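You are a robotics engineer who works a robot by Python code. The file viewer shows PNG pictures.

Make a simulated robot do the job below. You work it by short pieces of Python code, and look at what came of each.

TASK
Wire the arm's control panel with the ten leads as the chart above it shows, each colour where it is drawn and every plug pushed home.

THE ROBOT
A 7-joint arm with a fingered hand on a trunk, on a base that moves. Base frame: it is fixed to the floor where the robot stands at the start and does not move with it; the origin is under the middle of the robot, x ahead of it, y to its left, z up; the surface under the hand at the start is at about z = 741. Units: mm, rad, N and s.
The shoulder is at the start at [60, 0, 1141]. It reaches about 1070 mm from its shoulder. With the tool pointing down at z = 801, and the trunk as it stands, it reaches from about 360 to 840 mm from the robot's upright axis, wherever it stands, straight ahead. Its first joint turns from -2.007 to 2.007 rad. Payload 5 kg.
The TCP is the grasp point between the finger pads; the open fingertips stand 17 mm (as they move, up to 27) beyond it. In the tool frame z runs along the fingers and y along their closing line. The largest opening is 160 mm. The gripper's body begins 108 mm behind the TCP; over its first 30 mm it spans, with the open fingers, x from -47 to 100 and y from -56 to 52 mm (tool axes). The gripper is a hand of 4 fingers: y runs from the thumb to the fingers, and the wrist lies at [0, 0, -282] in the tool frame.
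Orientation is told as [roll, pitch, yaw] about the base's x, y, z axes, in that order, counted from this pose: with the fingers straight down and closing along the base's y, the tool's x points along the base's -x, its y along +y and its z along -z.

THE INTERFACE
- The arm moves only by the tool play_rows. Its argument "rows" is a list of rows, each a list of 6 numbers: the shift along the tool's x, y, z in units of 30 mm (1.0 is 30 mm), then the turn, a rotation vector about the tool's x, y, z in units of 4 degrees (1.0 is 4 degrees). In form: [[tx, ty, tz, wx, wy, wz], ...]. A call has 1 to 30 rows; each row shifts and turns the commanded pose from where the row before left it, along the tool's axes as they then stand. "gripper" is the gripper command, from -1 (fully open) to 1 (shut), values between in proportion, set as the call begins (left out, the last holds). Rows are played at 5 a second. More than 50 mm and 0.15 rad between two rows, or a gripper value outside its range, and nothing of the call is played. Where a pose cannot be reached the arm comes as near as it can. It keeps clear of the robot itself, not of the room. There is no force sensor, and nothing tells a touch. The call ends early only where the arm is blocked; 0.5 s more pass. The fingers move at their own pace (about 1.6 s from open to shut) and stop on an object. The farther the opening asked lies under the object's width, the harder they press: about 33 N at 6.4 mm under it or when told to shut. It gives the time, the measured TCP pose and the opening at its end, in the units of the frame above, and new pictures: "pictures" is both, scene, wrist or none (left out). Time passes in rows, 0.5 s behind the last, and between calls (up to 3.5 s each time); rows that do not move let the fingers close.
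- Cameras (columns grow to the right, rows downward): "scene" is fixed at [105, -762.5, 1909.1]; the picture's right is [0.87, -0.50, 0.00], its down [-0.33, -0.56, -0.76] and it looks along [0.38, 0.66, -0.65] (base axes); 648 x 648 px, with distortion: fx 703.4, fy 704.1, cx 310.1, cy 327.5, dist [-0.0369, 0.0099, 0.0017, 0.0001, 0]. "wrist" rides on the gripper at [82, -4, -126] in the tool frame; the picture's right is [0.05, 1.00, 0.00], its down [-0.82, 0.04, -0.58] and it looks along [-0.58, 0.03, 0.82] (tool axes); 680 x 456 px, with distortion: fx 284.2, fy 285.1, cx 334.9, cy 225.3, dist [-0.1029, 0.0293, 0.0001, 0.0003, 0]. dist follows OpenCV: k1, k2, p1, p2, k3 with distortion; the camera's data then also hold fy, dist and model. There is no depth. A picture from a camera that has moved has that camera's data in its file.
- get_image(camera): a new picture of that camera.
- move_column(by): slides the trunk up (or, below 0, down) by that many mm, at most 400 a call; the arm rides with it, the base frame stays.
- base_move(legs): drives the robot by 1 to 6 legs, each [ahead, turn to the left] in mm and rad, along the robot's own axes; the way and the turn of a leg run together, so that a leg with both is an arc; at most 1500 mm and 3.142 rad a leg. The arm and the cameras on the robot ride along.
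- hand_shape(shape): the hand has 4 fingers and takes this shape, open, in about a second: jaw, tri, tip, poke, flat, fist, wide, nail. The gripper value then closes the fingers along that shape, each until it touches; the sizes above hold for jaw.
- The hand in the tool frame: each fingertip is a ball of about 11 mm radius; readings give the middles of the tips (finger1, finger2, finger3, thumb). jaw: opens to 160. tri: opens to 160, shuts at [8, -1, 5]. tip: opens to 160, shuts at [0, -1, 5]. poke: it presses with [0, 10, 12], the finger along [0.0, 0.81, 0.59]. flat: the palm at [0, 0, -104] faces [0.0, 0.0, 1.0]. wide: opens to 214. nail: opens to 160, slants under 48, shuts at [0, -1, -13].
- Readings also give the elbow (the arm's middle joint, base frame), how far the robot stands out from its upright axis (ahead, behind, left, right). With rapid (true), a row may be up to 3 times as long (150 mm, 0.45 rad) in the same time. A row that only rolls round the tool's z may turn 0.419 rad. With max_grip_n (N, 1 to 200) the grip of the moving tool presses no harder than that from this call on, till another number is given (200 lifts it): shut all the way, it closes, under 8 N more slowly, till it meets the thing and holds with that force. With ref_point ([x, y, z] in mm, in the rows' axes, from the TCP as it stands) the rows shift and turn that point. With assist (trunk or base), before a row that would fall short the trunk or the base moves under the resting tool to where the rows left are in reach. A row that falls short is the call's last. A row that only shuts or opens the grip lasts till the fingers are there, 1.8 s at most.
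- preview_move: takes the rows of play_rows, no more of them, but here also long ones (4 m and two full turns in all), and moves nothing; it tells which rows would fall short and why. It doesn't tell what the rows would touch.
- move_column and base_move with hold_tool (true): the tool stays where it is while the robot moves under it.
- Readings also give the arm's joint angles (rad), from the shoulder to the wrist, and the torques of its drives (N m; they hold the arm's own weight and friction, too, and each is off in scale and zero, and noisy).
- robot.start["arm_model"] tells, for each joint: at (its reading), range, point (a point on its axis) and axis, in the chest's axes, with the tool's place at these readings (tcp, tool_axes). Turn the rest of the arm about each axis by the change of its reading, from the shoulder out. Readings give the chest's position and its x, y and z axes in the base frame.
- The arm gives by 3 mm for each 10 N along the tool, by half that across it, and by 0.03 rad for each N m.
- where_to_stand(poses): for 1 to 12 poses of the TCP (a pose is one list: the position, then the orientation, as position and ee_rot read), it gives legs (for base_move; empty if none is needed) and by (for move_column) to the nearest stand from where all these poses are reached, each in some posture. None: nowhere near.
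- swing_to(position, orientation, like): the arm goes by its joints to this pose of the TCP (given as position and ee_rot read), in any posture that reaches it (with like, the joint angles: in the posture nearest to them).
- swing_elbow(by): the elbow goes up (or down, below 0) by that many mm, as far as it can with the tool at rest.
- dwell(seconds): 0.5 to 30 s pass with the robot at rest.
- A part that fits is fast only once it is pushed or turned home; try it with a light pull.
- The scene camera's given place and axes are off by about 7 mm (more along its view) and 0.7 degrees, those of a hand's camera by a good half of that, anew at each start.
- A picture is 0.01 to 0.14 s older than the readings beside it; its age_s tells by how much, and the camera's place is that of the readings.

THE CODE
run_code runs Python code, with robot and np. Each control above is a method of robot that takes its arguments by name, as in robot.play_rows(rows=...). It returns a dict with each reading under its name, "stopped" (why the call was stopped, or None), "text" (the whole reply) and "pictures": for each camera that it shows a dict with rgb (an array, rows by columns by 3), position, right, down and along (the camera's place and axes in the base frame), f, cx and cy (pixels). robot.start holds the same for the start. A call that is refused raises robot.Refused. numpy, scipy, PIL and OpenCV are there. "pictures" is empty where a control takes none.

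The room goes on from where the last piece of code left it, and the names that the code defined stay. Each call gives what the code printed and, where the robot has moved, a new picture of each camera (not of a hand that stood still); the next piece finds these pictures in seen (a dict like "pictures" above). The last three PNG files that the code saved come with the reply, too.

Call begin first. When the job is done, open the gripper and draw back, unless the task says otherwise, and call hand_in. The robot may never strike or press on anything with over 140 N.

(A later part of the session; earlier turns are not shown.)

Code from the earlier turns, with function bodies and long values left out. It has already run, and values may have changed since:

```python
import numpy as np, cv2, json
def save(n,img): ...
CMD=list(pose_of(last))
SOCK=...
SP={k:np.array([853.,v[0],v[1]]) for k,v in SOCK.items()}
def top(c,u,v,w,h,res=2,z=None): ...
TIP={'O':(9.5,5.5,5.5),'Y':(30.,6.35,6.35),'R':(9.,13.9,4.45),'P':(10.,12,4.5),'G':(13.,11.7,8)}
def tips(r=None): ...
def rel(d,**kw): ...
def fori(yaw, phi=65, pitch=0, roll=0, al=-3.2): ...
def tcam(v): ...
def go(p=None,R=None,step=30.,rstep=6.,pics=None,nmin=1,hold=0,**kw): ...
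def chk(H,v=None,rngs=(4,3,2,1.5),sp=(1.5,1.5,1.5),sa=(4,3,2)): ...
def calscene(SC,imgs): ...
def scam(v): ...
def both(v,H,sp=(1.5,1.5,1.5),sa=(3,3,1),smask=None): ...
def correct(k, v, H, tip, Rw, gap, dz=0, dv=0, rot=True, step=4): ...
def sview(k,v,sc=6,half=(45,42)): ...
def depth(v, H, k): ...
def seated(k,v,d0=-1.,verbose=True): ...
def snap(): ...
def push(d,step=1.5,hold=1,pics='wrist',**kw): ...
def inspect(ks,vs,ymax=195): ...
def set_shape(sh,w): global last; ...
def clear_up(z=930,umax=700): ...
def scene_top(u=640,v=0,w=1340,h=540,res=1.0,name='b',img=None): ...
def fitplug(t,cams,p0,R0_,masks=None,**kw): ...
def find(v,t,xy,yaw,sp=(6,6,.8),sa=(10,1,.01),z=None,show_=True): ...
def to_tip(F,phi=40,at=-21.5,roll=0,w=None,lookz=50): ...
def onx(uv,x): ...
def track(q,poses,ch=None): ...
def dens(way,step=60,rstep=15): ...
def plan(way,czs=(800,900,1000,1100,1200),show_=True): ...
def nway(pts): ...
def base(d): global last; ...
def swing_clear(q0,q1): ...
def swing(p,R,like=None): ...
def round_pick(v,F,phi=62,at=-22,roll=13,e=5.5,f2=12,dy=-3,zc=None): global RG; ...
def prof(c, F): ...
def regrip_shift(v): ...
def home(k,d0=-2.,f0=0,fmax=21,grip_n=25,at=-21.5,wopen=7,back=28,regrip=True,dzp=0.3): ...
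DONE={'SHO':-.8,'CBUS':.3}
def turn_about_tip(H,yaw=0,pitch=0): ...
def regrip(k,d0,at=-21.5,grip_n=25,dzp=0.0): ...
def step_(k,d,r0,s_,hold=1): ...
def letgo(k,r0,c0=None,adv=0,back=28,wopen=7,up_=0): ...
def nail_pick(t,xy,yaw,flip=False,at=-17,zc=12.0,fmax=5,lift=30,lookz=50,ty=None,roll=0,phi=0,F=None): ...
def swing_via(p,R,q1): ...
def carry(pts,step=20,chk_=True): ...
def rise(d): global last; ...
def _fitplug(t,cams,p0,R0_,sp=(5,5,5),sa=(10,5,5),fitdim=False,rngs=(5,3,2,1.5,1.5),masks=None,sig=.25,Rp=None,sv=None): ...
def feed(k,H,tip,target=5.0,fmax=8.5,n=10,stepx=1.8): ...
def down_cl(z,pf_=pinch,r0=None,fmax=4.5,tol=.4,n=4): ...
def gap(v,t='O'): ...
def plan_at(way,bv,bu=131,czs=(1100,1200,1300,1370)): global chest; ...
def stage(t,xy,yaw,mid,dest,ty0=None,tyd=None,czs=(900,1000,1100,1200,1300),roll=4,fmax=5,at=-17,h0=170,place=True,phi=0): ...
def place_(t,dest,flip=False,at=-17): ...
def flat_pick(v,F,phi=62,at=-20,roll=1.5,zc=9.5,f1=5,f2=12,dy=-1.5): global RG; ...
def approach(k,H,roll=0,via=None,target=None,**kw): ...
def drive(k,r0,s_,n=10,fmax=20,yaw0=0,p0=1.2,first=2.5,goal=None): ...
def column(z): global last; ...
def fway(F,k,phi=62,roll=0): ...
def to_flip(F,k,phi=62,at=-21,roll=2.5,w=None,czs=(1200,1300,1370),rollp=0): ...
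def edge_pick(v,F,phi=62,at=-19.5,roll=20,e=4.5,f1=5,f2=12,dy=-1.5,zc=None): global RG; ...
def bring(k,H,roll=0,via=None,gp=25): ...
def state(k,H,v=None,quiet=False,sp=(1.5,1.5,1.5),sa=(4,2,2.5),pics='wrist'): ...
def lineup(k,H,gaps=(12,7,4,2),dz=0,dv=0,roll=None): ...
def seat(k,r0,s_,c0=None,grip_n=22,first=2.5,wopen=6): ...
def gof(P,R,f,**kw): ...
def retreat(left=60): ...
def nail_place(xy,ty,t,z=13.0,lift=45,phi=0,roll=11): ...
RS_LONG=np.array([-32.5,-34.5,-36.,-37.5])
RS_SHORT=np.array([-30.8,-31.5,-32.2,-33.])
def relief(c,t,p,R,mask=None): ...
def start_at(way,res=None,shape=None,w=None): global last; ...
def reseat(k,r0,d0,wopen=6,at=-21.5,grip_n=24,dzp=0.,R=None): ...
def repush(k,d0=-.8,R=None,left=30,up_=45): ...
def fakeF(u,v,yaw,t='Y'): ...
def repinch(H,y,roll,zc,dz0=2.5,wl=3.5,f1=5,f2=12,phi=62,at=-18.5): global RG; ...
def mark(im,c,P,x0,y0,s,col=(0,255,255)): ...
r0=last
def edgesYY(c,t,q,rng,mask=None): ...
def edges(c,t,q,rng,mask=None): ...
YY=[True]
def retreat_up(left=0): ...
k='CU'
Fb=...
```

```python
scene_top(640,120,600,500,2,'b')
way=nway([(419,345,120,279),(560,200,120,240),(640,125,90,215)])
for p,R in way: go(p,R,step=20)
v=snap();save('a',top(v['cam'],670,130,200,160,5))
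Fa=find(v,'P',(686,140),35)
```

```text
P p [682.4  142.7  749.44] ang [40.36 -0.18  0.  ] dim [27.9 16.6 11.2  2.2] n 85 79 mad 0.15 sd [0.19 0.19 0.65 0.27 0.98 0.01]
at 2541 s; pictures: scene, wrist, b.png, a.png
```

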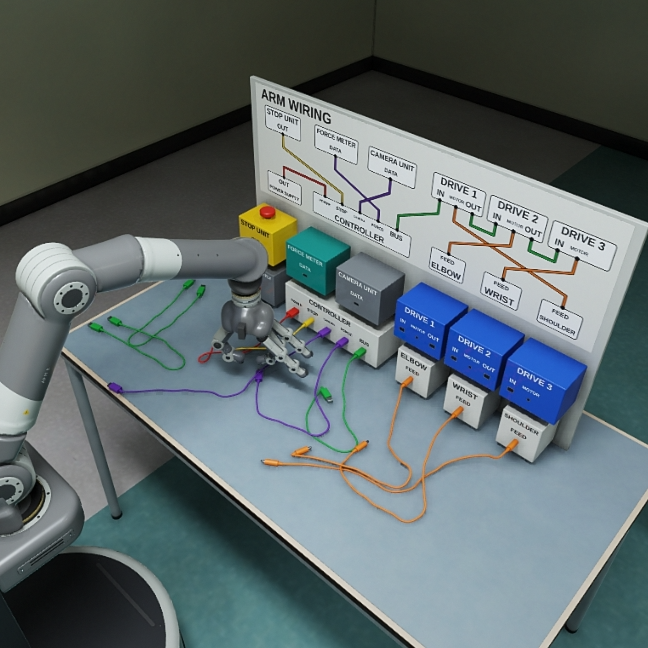

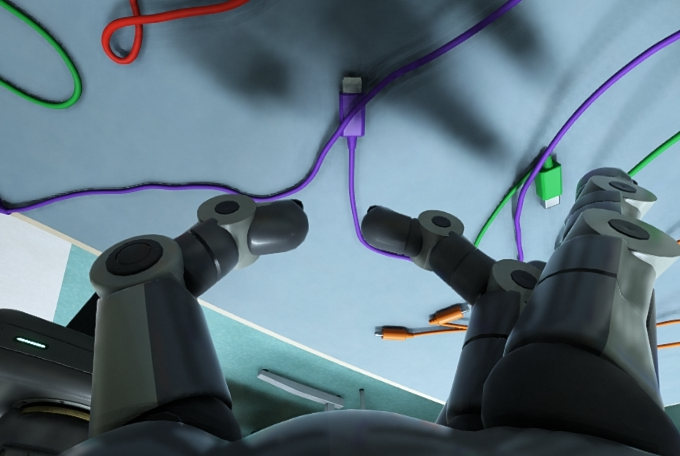

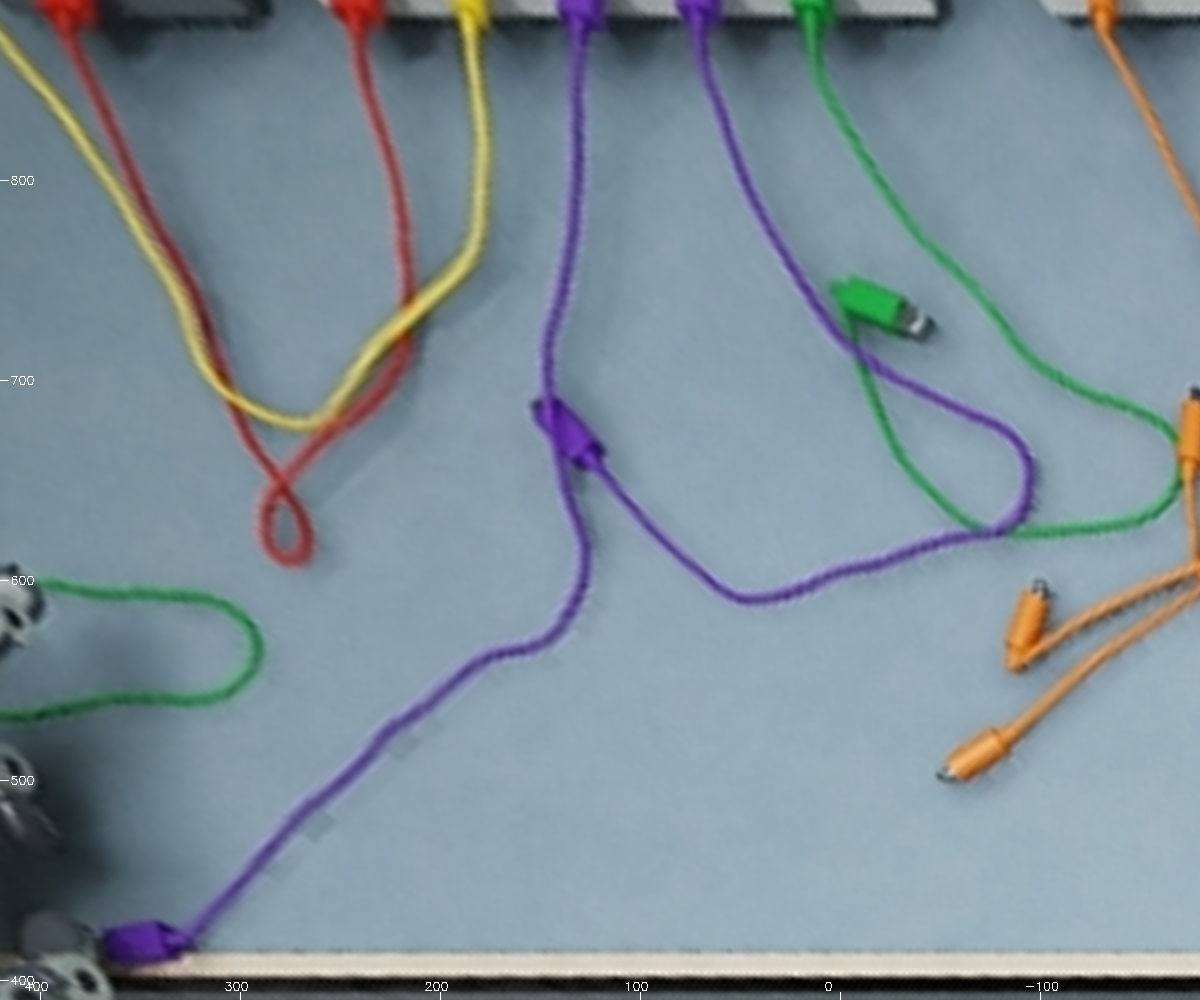

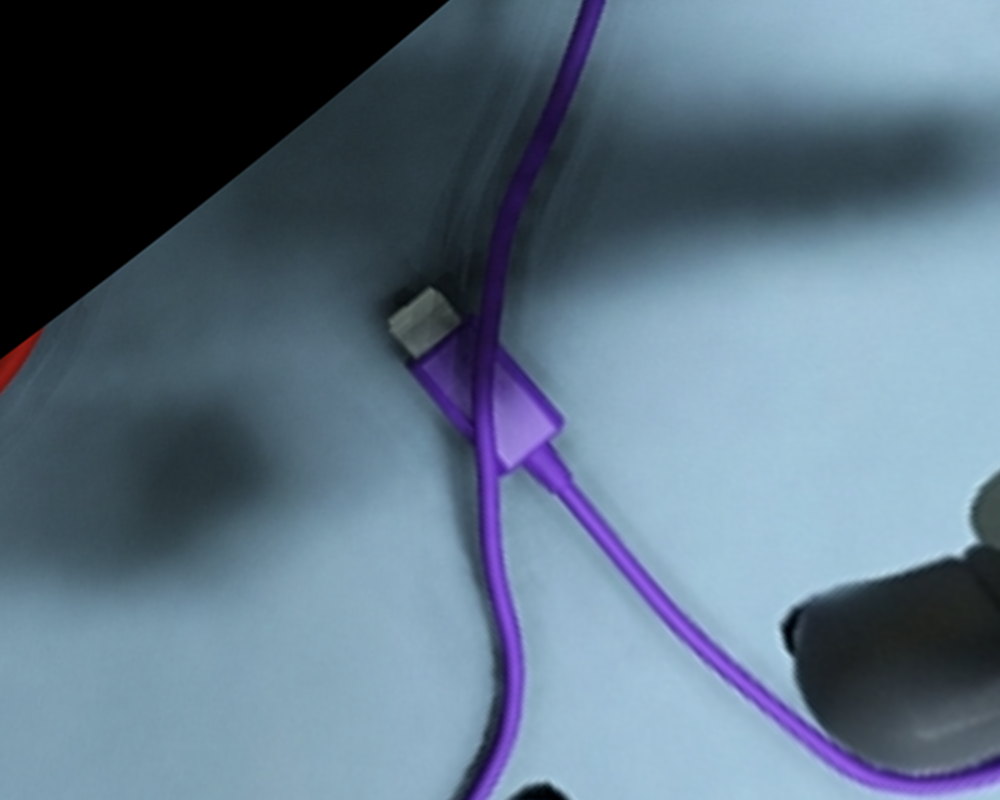

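```python
k='CU';RS=RS_SHORT
v,F=to_flip(Fb,k,roll=-8,rollp=-15,czs=(1300,1370))
H=edge_pick(v,F,roll=20,e=5.5,at=-19)
```

```text
plan cz 1370 margin 0.54 q6min 0.96 [ 0.31  1.35  0.    2.   -1.39 -1.26  1.38] [ 0.24  1.38 -0.    1.46  0.2  -0.96  1.52]
plan cz 1300 margin 0.41 q6min 0.92 [ 0.31  1.16  0.    2.14 -1.41 -1.27  1.42] [ 0.24  1.21 -0.    1.6   0.18 -0.92  1.51]
swing [0.325, 1.349, 0.012, 1.997, -1.407, -1.244, 1.377] chest 1369.7
P p [415.94 362.06 746.64] ang [99.01  0.68 -0.  ] dim [27.9 16.6 11.2  2.2] n 122 113 mad 0.25 sd [0.1  0.27 0.46 0.28 0.94 0.01]
edge 406.1 e0 12.8 shift -7.4
down 2.5/4.4 [ 0.12 -0.32  0.22] [82.17 14.09 32.09 -8.97] off [-0.92 -1.01]
shut 16.6 2.7 [-0.2  -0.68  1.47] gap 16.0
up 14.9 gap 15.0
in hand: front [15.5   0.43  0.93] ang [  6.21   0.47 -17.74] n 82 74 mad 0.24 sd [0.32 0.16 0.38 0.65 1.76 1.55]
[(-16.1, 74), (-17.9, 73), (-20.1, 73), (-14.7, 72), (-17.7, 74), (-20.1, 72)]
at 2572 s; pictures: scene, wrist, a.png
```

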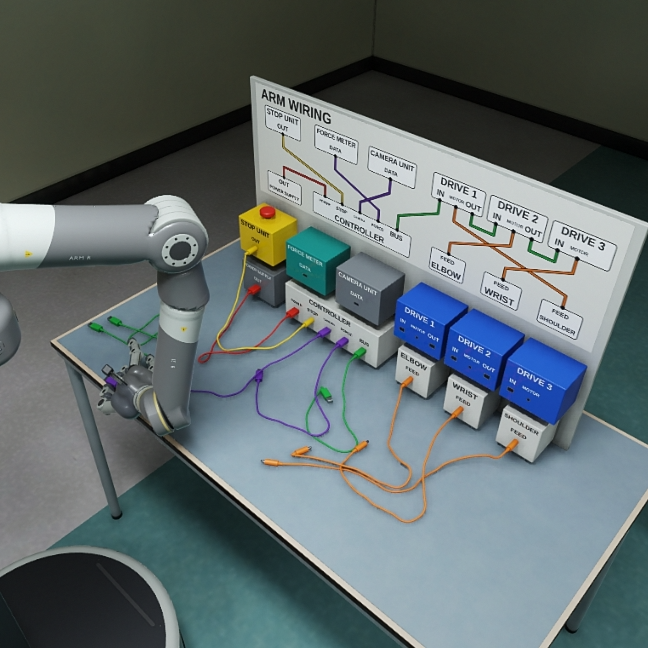

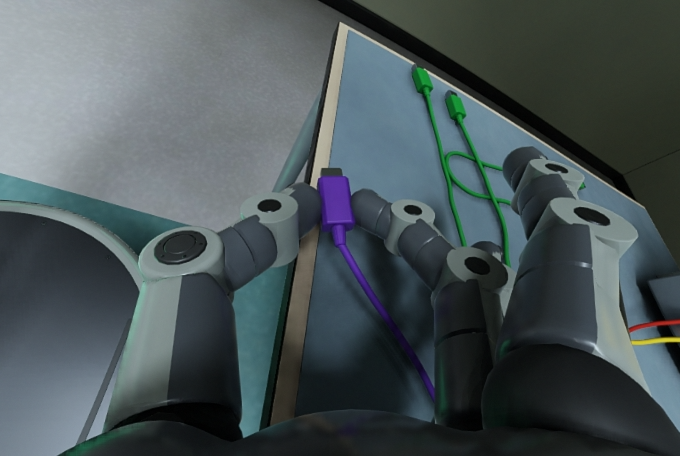

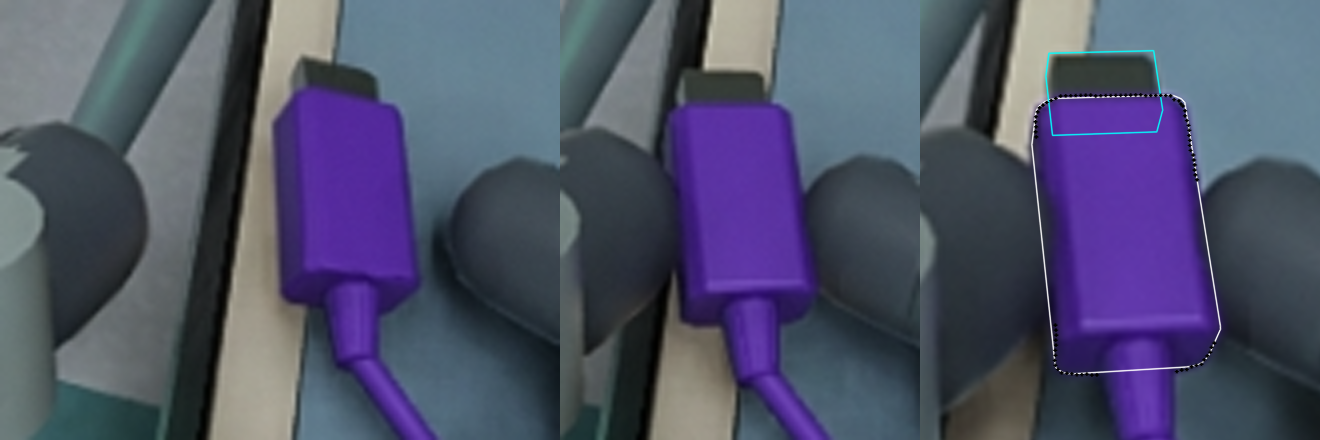

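```python
v0,dp=approach(k,H,roll=0,fmax=9,target=4.5)
```

```text
q [0.684, 1.403, 0.476, 1.66, 0.129, -0.965, 1.218] chest 1372.0 gaps [14.8 14.8 14.8]
tip [-26.21   0.19   1.9 ] ang [ 0.19  0.72 -0.75] | hand [16.1  -0.23  0.56] [  6.24   0.89 -18.46] inl 70 4 marks 15
tip [-3.51  0.3   0.65] ang [ 0.53 -0.32  1.47] | hand [15.99 -0.1   0.78] [  6.69   0.93 -17.65] inl 77 4 marks 6
tip [-2.84 -0.38 -0.57] ang [ 0.44 -0.48  1.04] | hand [15.98 -0.13  0.78] [  6.58   0.92 -18.03] inl 79 4 marks 5
f1clear 14.7 hand [-5.6  -3.33 19.05] gap 14.9
F, Fv, depth, v, z, yaw, pitch, open, f1clear
[[ -1.3   0.1  -0.4   0.2   0.    0.8  -0.6  13.7  14.2]
 [ -0.3  -0.2   0.5   0.1   0.3   1.   -0.2  13.7  12.4]
 [ -3.8   0.1   1.5  -0.    0.3   0.8  -0.2  13.7  10.6]
 [ -4.6  -0.1   2.1  -0.1  -0.4   0.8  -0.8  13.7   9. ]
 [ -6.9  -0.2   2.1  -0.   -0.2   0.6  -0.1  13.8   8.4]
 [-10.9  -0.3   2.8  -0.2  -0.3  -0.2  -0.3  13.9   8.2]]
at 2592 s; pictures: scene, wrist, a.png, b.png
```

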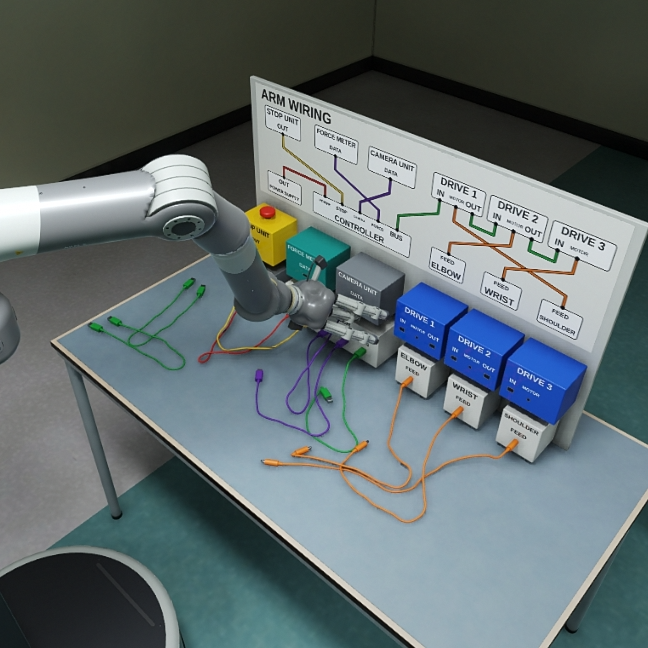

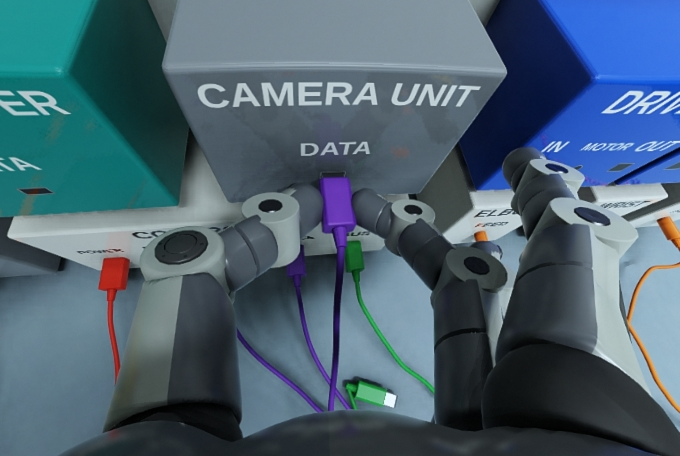

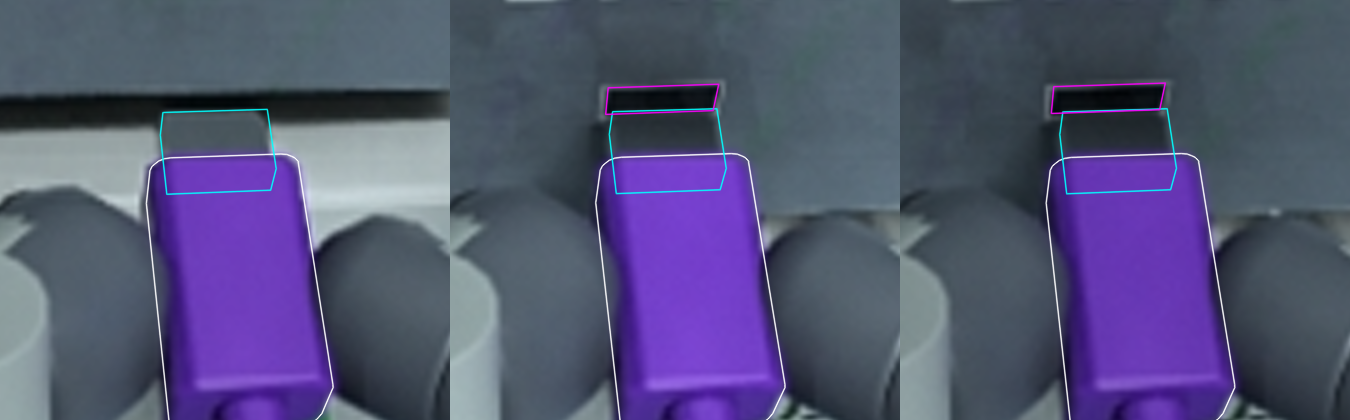

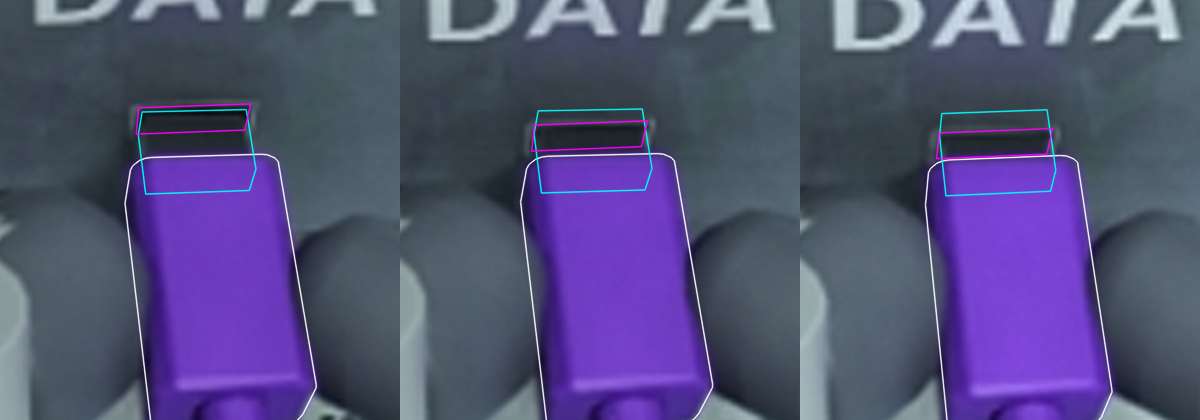

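```python
def finish(k,v0,dp,R=None,grip_n=20,goal=-2.8):
    t=SOCK[k][2];s_=dp-TIP[t][0];r0=v0['r']
    push(0,hold=2,pics=None,gripper=1.,max_grip_n=grip_n)
    for i in range(4):
        v,f,s_=drive(k,r0,s_,first=2.2,n=1)
        if s_>goal or -f[0]>19: break
    print('f1clear %.1f'%(SP[k][0]-tips()[0,0]-11))
    if s_+TIP[t][0]<3.4: save('c',sview(k,v,6));print('not in');return
    return reseat(k,r0,s_,R=R)
finish(k,v0,dp,R=fori(-4,63,roll=-3));
```

```text
F(3) seat yaw pitch pinch inl
[[-12.    0.3   1.3  -4.1  -0.3  -0.1 -18.1  77. ]]
F(3) seat yaw pitch pinch inl
[[-13.5   0.4   1.7  -2.6  -0.5  -0.4 -16.5  77. ]]
f1clear 5.3
CU seat [-1.8  -0.44 -0.16] ang [-0.94  1.94 -2.06] inl 128 marks 6 | pinch [-19.58   2.62   0.37]
F(3) seat yaw pitch pinch inl
[[ -6.2   1.3  -0.   -2.2   2.8   0.4 -21.1  72. ]
 [ -8.5  -0.3   0.3   0.1   1.7   0.6 -18.8  72. ]
 [-12.1  -1.5   0.1   0.2  -0.1  -0.7 -17.8  75. ]
 [-17.7  -1.1   1.8   0.4   0.4   0.7 -17.2  71. ]
 [-21.1  -1.8   0.9   0.4   0.1   1.4 -15.9  77. ]]
f1clear 4.4 gap 15.1
eased [-4.35  1.53 -0.61]
CU seat [ 0.66 -0.49 -0.06] ang [ 0.47  2.03 -1.3 ] inl 100 marks 4 | pinch [-21.11   0.85  -1.26]
at 2612 s; pictures: scene, wrist, c.png
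```

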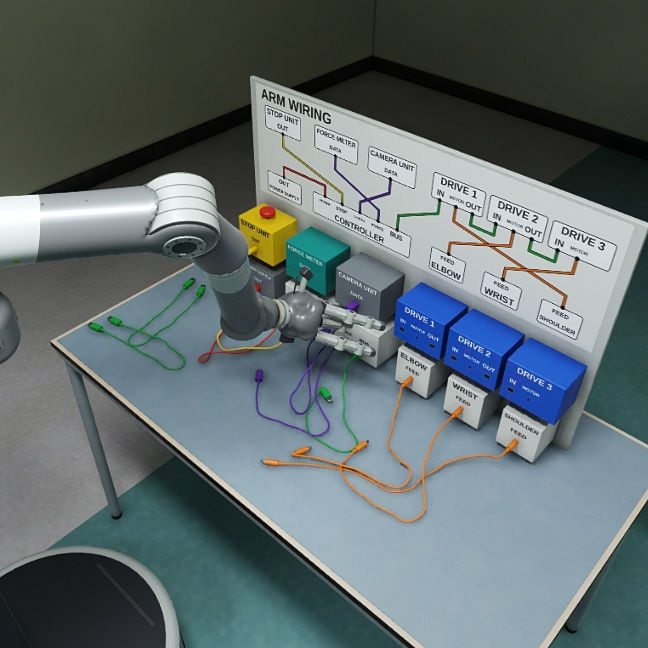

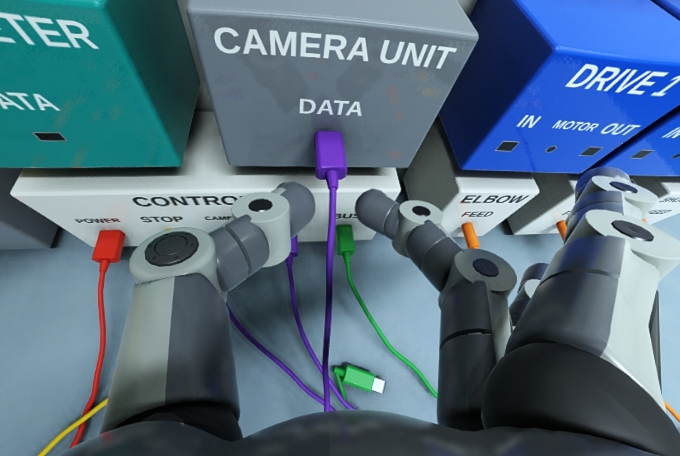

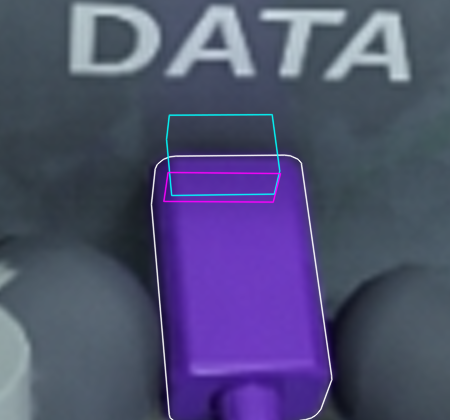

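```python
retreat_up()
go(np.array([700,150,1000.]),fori(0,40),step=20);v=snap()
scene_top(640,20,600,500,2,'b')
```

```text
at 2617 s; pictures: scene, wrist, b.png
```

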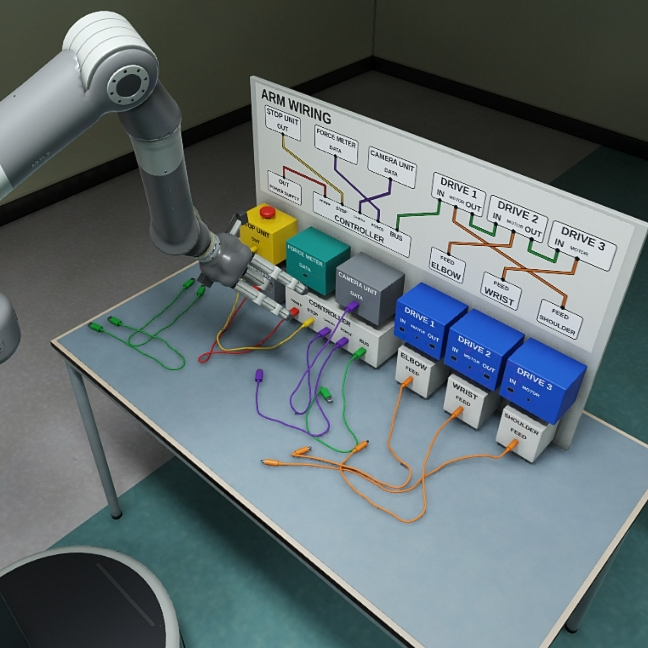

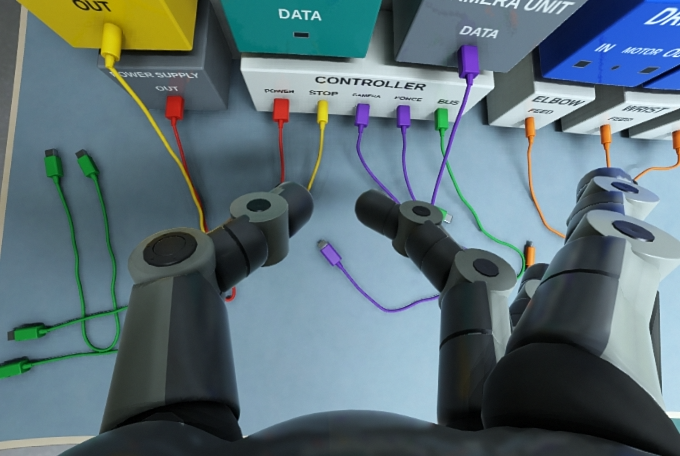

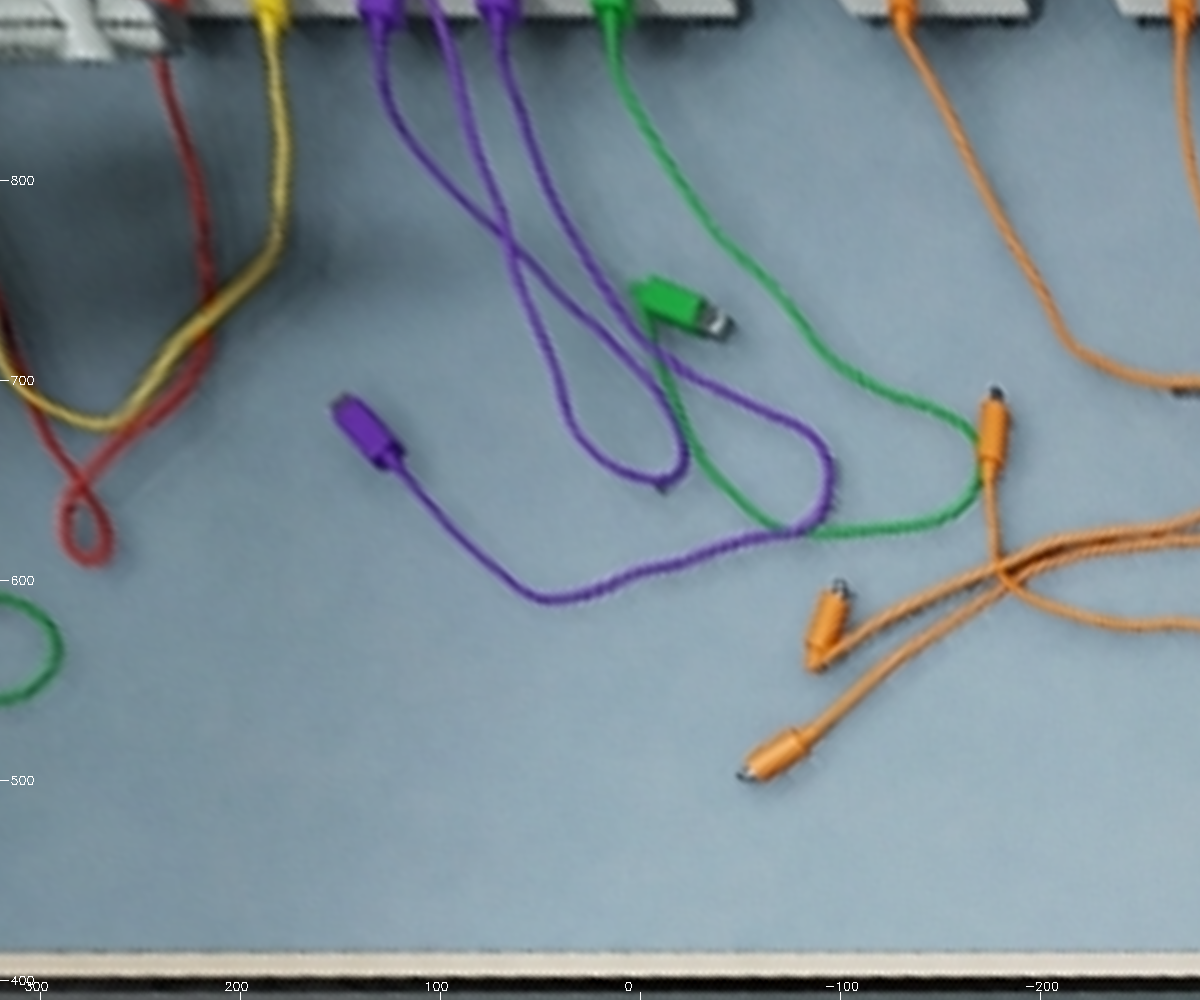

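```python
k='FM';RS=RS_SHORT
Fa=stage('P',(683,143),40,[(600,160,50,42)],(510,190,46),ty0=40,czs=(900,1000,1100),fmax=7,h0=170)
```

```text
plan cz 1000 margin 0.26 q6min 0.69 [ 0.1   0.51  0.    1.52 -0.37  1.32 -2.74] [ 0.    0.37  0.    2.18 -0.18  0.69 -2.56]
plan cz 1100 margin 0.34 q6min 0.42 [ 0.1   0.62  0.    1.61 -0.29  1.07 -2.66] [ 0.    0.6   0.    2.17 -0.11  0.42 -2.49]
swing [0.106, 0.506, 0.005, 1.513, -0.374, 1.33, -2.745] chest 998.5
P p [684.37 144.35 749.26] ang [40.22 -0.24 -0.  ] dim [27.9 16.6 11.2  2.2] n 131 131 mad 0.16 sd [0.18 0.17 0.39 0.19 0.9  0.01]
down 12.7 [ 0.62 -0.42 -0.4 ] tips [23.01 13.79 22.63 11.65]
shut 12.2
up 12.2
margin 0.36 q6 0.70
carried [0.082, 0.363, 0.087, 2.175, -0.225, 0.702, -2.522] 10.3
P p [516.78 206.44 748.95] ang [59.93 -0.41  0.  ] dim [27.9 16.6 11.2  2.2] n 127 127 mad 0.14 sd [0.13 0.23 0.41 0.2  0.88 0.01]
e0 101.2
at 2651 s; pictures: scene, wrist, a.png, b.png
```

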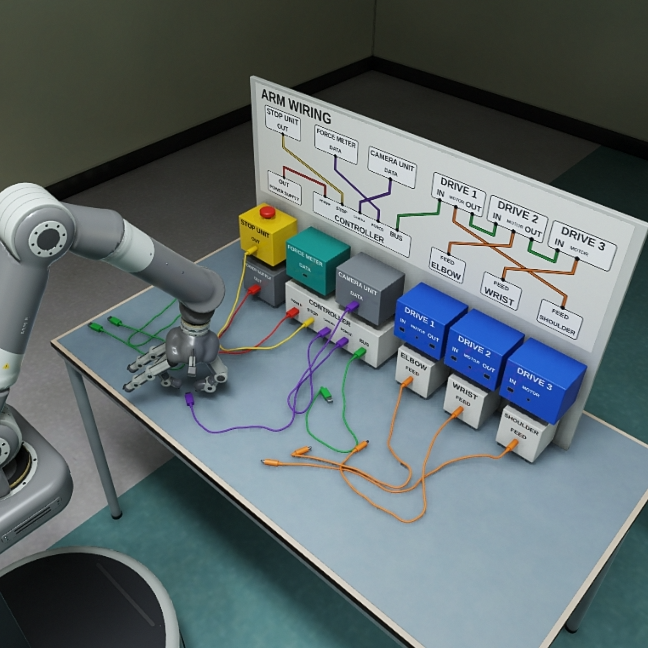

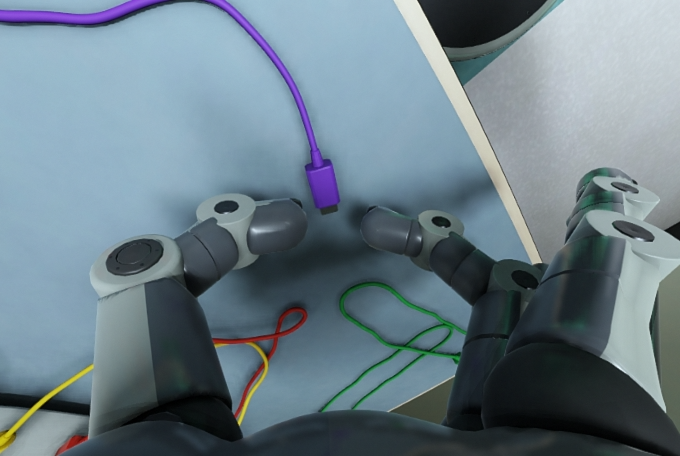

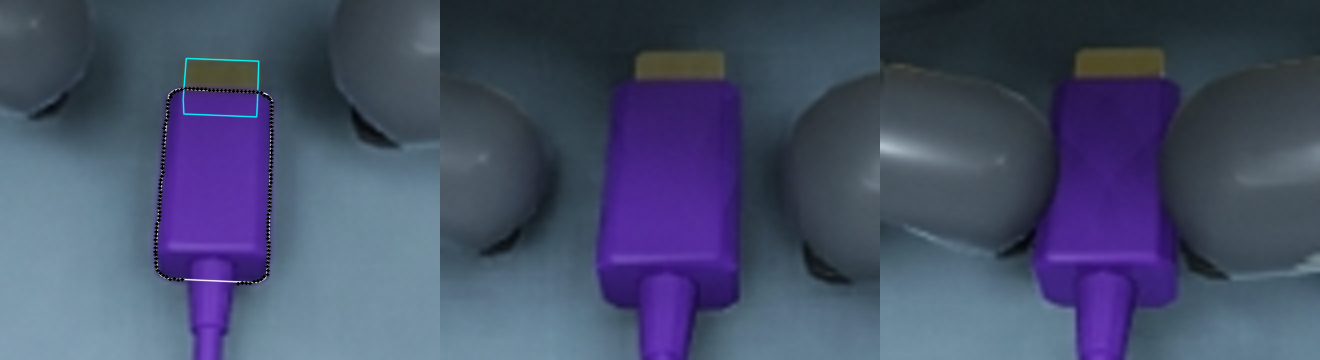

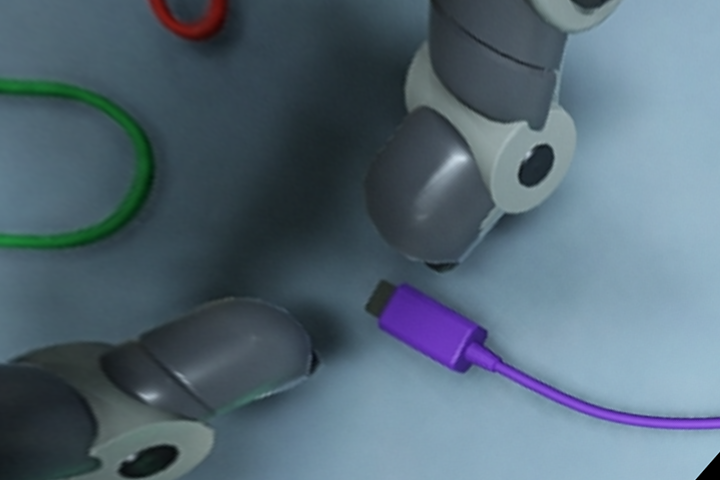

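```python
RS=RS_LONG
Fa=stage('P',Fa['p'][:2],60,[(460,225,50,268)],(419,238,283),ty0=240,czs=(900,1000,1100),fmax=7,h0=150)
```

```text
plan cz 900 margin 0.21 q6min 0.93 [ 0.    0.04 -0.    1.95 -0.39  1.36  0.13] [-0.13 -0.02  0.    2.35 -0.25  0.94 -0.35]
plan cz 1000 margin 0.14 q6min 0.58 [ 0.    0.15 -0.    2.09 -0.28  1.05  0.23] [-0.13  0.21  0.    2.43 -0.15  0.58 -0.25]
swing [-0.005, 0.035, -0.01, 1.957, -0.379, 1.354, 0.133] chest 901.1
P p [519.59 205.59 749.28] ang [59.87 -0.05 -0.  ] dim [27.9 16.6 11.2  2.2] n 103 102 mad 0.15 sd [0.17 0.3  0.51 0.17 0.95 0.01]
down 12.8 [ 1.17  0.7  -1.41] tips [24.04 13.42 23.73 11.84]
shut 12.1
up 9.0
margin 0.21 q6 0.94
carried [-0.059, -0.021, 0.077, 2.358, -0.25, 0.932, -0.339] 9.0
P p [418.92 255.53 747.99] ang [106.16   0.54  -0.  ] dim [27.9 16.6 11.2  2.2] n 94 94 mad 0.21 sd [0.23 0.35 0.61 0.26 0.92 0.01]
e0 18.9
at 2679 s; pictures: scene, wrist, a.png, b.png
```

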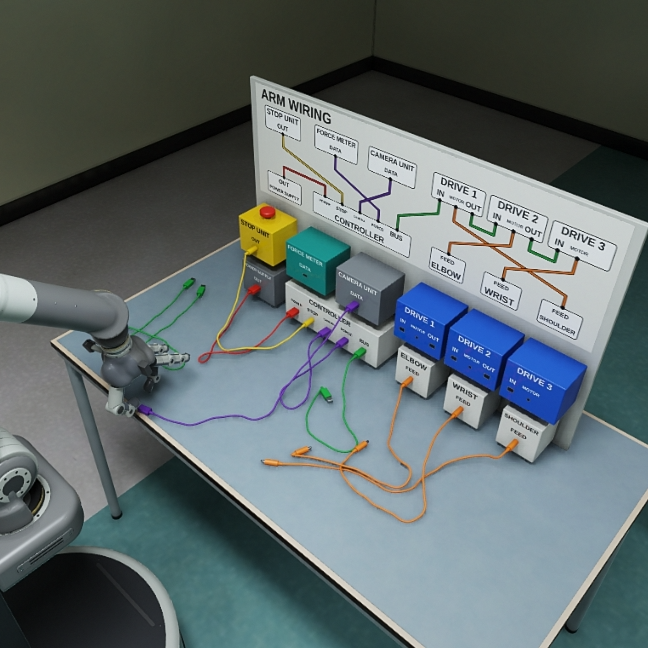

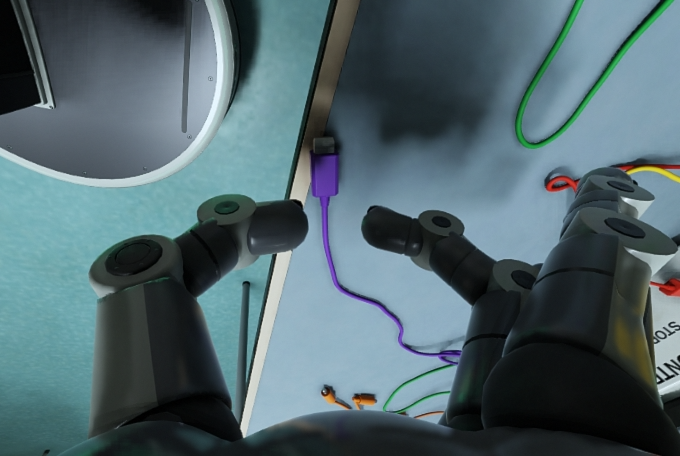

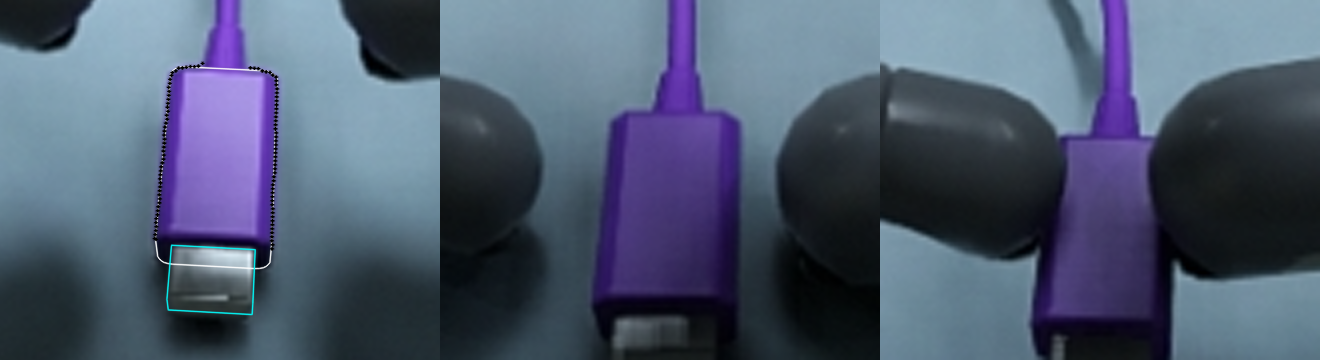

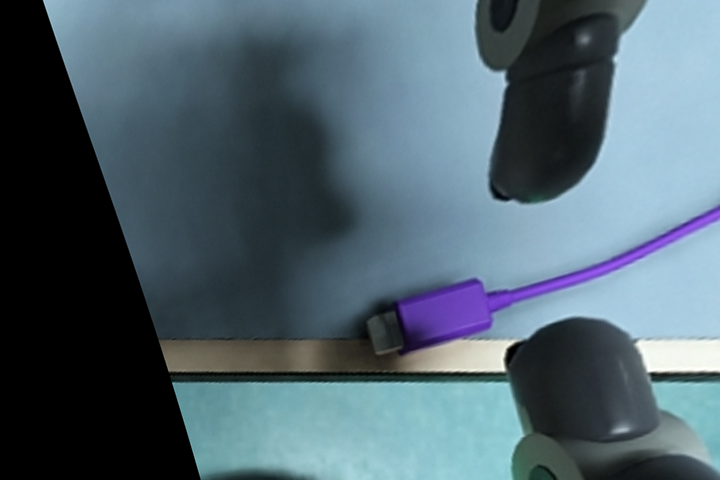

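```python
v,F=to_flip(Fa,k,roll=-8,rollp=-15,czs=(1300,1370))
H=edge_pick(v,F,roll=20,e=6,at=-21)
```

```text
plan cz 1370 margin 0.50 q6min 1.02 [ 0.52  1.35  0.    1.8  -1.81 -1.31  1.61] [-0.06  1.36 -0.    1.52  0.57 -1.02  1.44]
plan cz 1300 margin 0.37 q6min 0.98 [ 0.52  1.17  0.    1.94 -1.82 -1.34  1.66] [-0.06  1.19 -0.    1.66  0.57 -0.98  1.41]
swing [0.497, 1.354, -0.019, 1.792, -1.785, -1.333, 1.607] chest 1372.5
P p [419.08 256.77 747.16] ang [105.5    0.58  -0.  ] dim [27.9 16.6 11.2  2.2] n 122 121 mad 0.25 sd [0.08 0.28 0.46 0.26 0.93 0.01]
edge 406.6 e0 18.1 shift -12.6
down 3.9/4.4 [-0.16 -0.57  1.96] [81.02 17.36 32.86 -9.13] off [1.13 0.78]
shut 14.7 3.6 [-0.34 -0.35  0.97] gap 15.7
up 13.5 gap 15.2
in hand: front [15.64  2.64 -0.15] ang [  7.14  -0.07 -17.3 ] n 84 72 mad 0.25 sd [0.32 0.15 0.38 0.63 1.75 1.47]
[(-14.9, 70), (-17.3, 72), (-18.8, 70), (-14.9, 68), (-18.5, 69), (-19.5, 66)]
at 2711 s; pictures: scene, wrist, a.png
```

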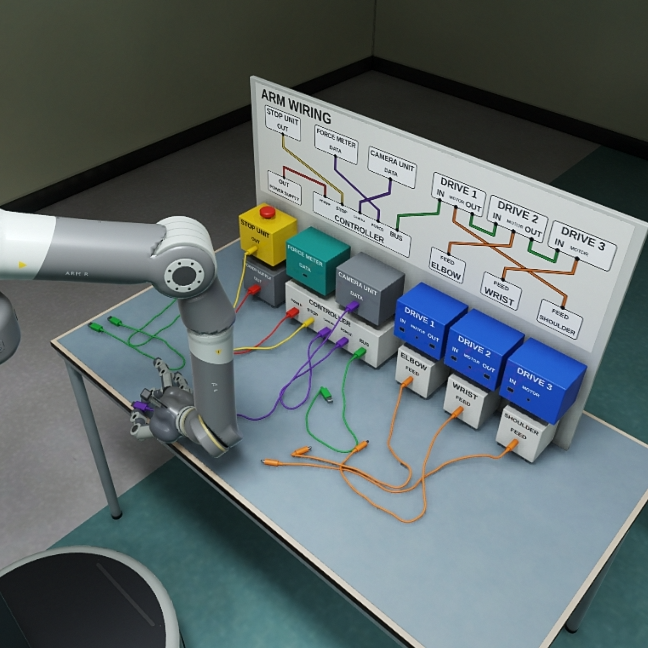

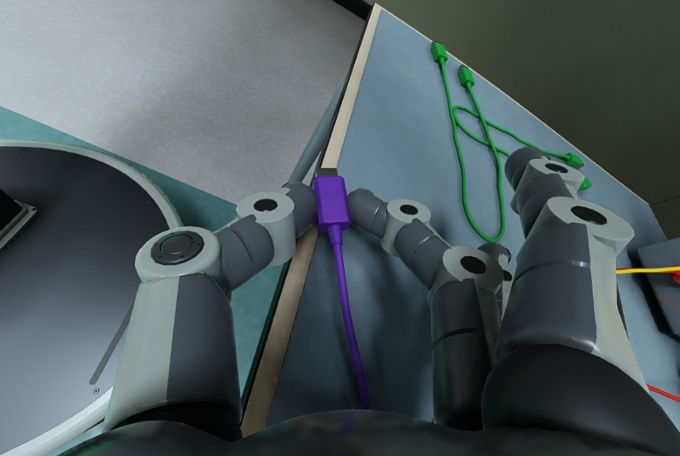

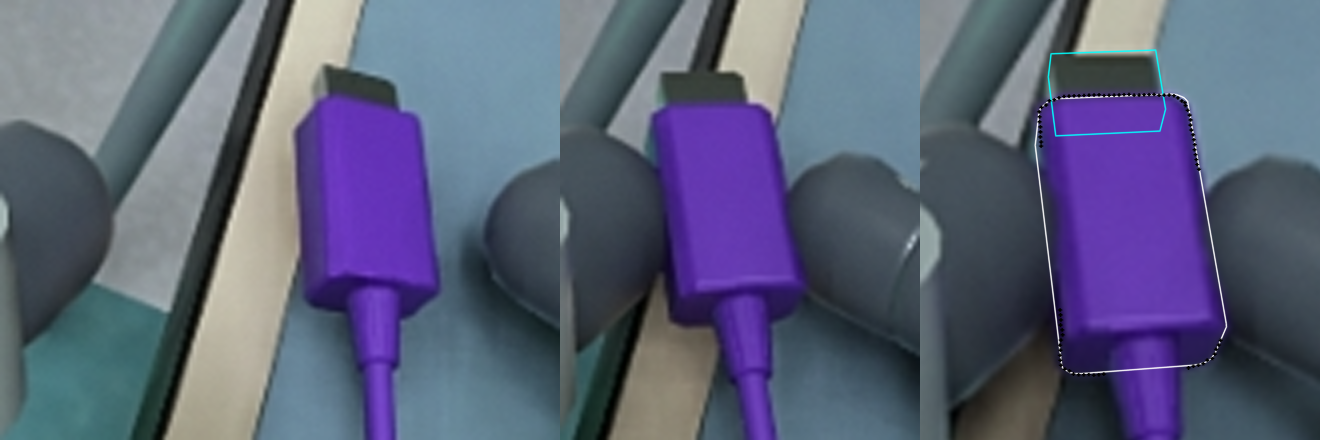

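```python
v0,dp=approach(k,H,roll=0,fmax=9,target=4.5)
if dp>1.8: finish(k,v0,dp,R=fori(-4,63,roll=-3))
```

```text
q [0.672, 1.648, 0.834, 1.702, 0.419, -1.269, 0.845] chest 1374.6 gaps [14.9 15.  15. ]
tip [-25.98  -1.65   1.55] ang [-0.44  0.62  0.13] | hand [15.81  1.83  0.17] [  6.75   0.75 -17.08] inl 77 4 marks 13
tip [-3.76 -0.08 -0.43] ang [ 0.38  0.17 -0.29] | hand [15.87  1.79  0.23] [  6.8    1.34 -17.12] inl 78 4 marks 5
tip [-2.4  -0.12  0.69] ang [ 0.36  0.47 -0.91] | hand [15.59  1.93  0.61] [  6.86   1.6  -17.73] inl 82 4 marks 5
f1clear 13.6 hand [-5.73 -3.04 16.91] gap 15.1
F, Fv, depth, v, z, yaw, pitch, open, f1clear
[[  1.4   0.4  -1.8   0.6  -1.    0.5   0.6  13.7  12.7]
 [ -2.    0.    0.4   0.1   0.   -0.2   0.6  13.7  10.9]
 [ -3.1  -0.3   1.4   0.2   0.2   0.5   0.6  13.7   9.8]
 [ -5.4  -0.8   1.8  -0.3  -0.9   0.    0.5  13.7   8.4]
 [ -5.4  -0.5   2.8  -0.4  -0.6   0.3   0.1  13.7   7.9]
 [ -8.4  -1.3   3.6  -0.5  -0.7  -0.9   0.6  13.7   6.4]
 [-10.   -0.8   4.   -0.4  -0.6  -1.1   0.6  13.8   5.4]]
F(3) seat yaw pitch pinch inl
[[-12.5  -0.    0.3  -3.6  -2.5  -0.  -17.3  83. ]]
F(3) seat yaw pitch pinch inl
[[-16.7  -0.8   0.5  -3.   -2.2   0.4 -16.8  80. ]]
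F(3) seat yaw pitch pinch inl
[[-18.9  -0.6  -1.7  -2.8  -2.    0.9 -16.4  81. ]]
F(3) seat yaw pitch pinch inl
[[-21.6  -0.8  -1.4  -2.8  -2.    0.8 -16.3  80. ]]
f1clear 2.8
FM seat [-2.09 -0.55 -0.06] ang [ 0.61  1.57 -1.81] inl 142 marks 5 | pinch [-19.63  -0.11   0.14]
F(3) seat yaw pitch pinch inl
[[ -5.7   0.5  -1.4  -2.    2.4   0.5 -21.6  72. ]
 [ -5.8  -0.4  -1.1   0.3   1.1   1.  -19.1  67. ]
 [-13.9  -1.8   1.4   0.2   0.    0.1 -18.5  69. ]
 [-15.5  -1.6  -0.7   0.4   0.1   1.1 -17.8  68. ]
 [-21.3  -1.9   0.7   0.3  -0.1   0.8 -16.4  72. ]]
f1clear 9.7 gap 14.7
eased [-3.22  1.97  0.05]
FM seat [ 0.59 -0.38  0.03] ang [ 0.41  1.86 -0.96] inl 105 marks 5 | pinch [-21.29  -0.25   0.21]
at 2754 s; pictures: scene, wrist, a.png, b.png, c.png
```

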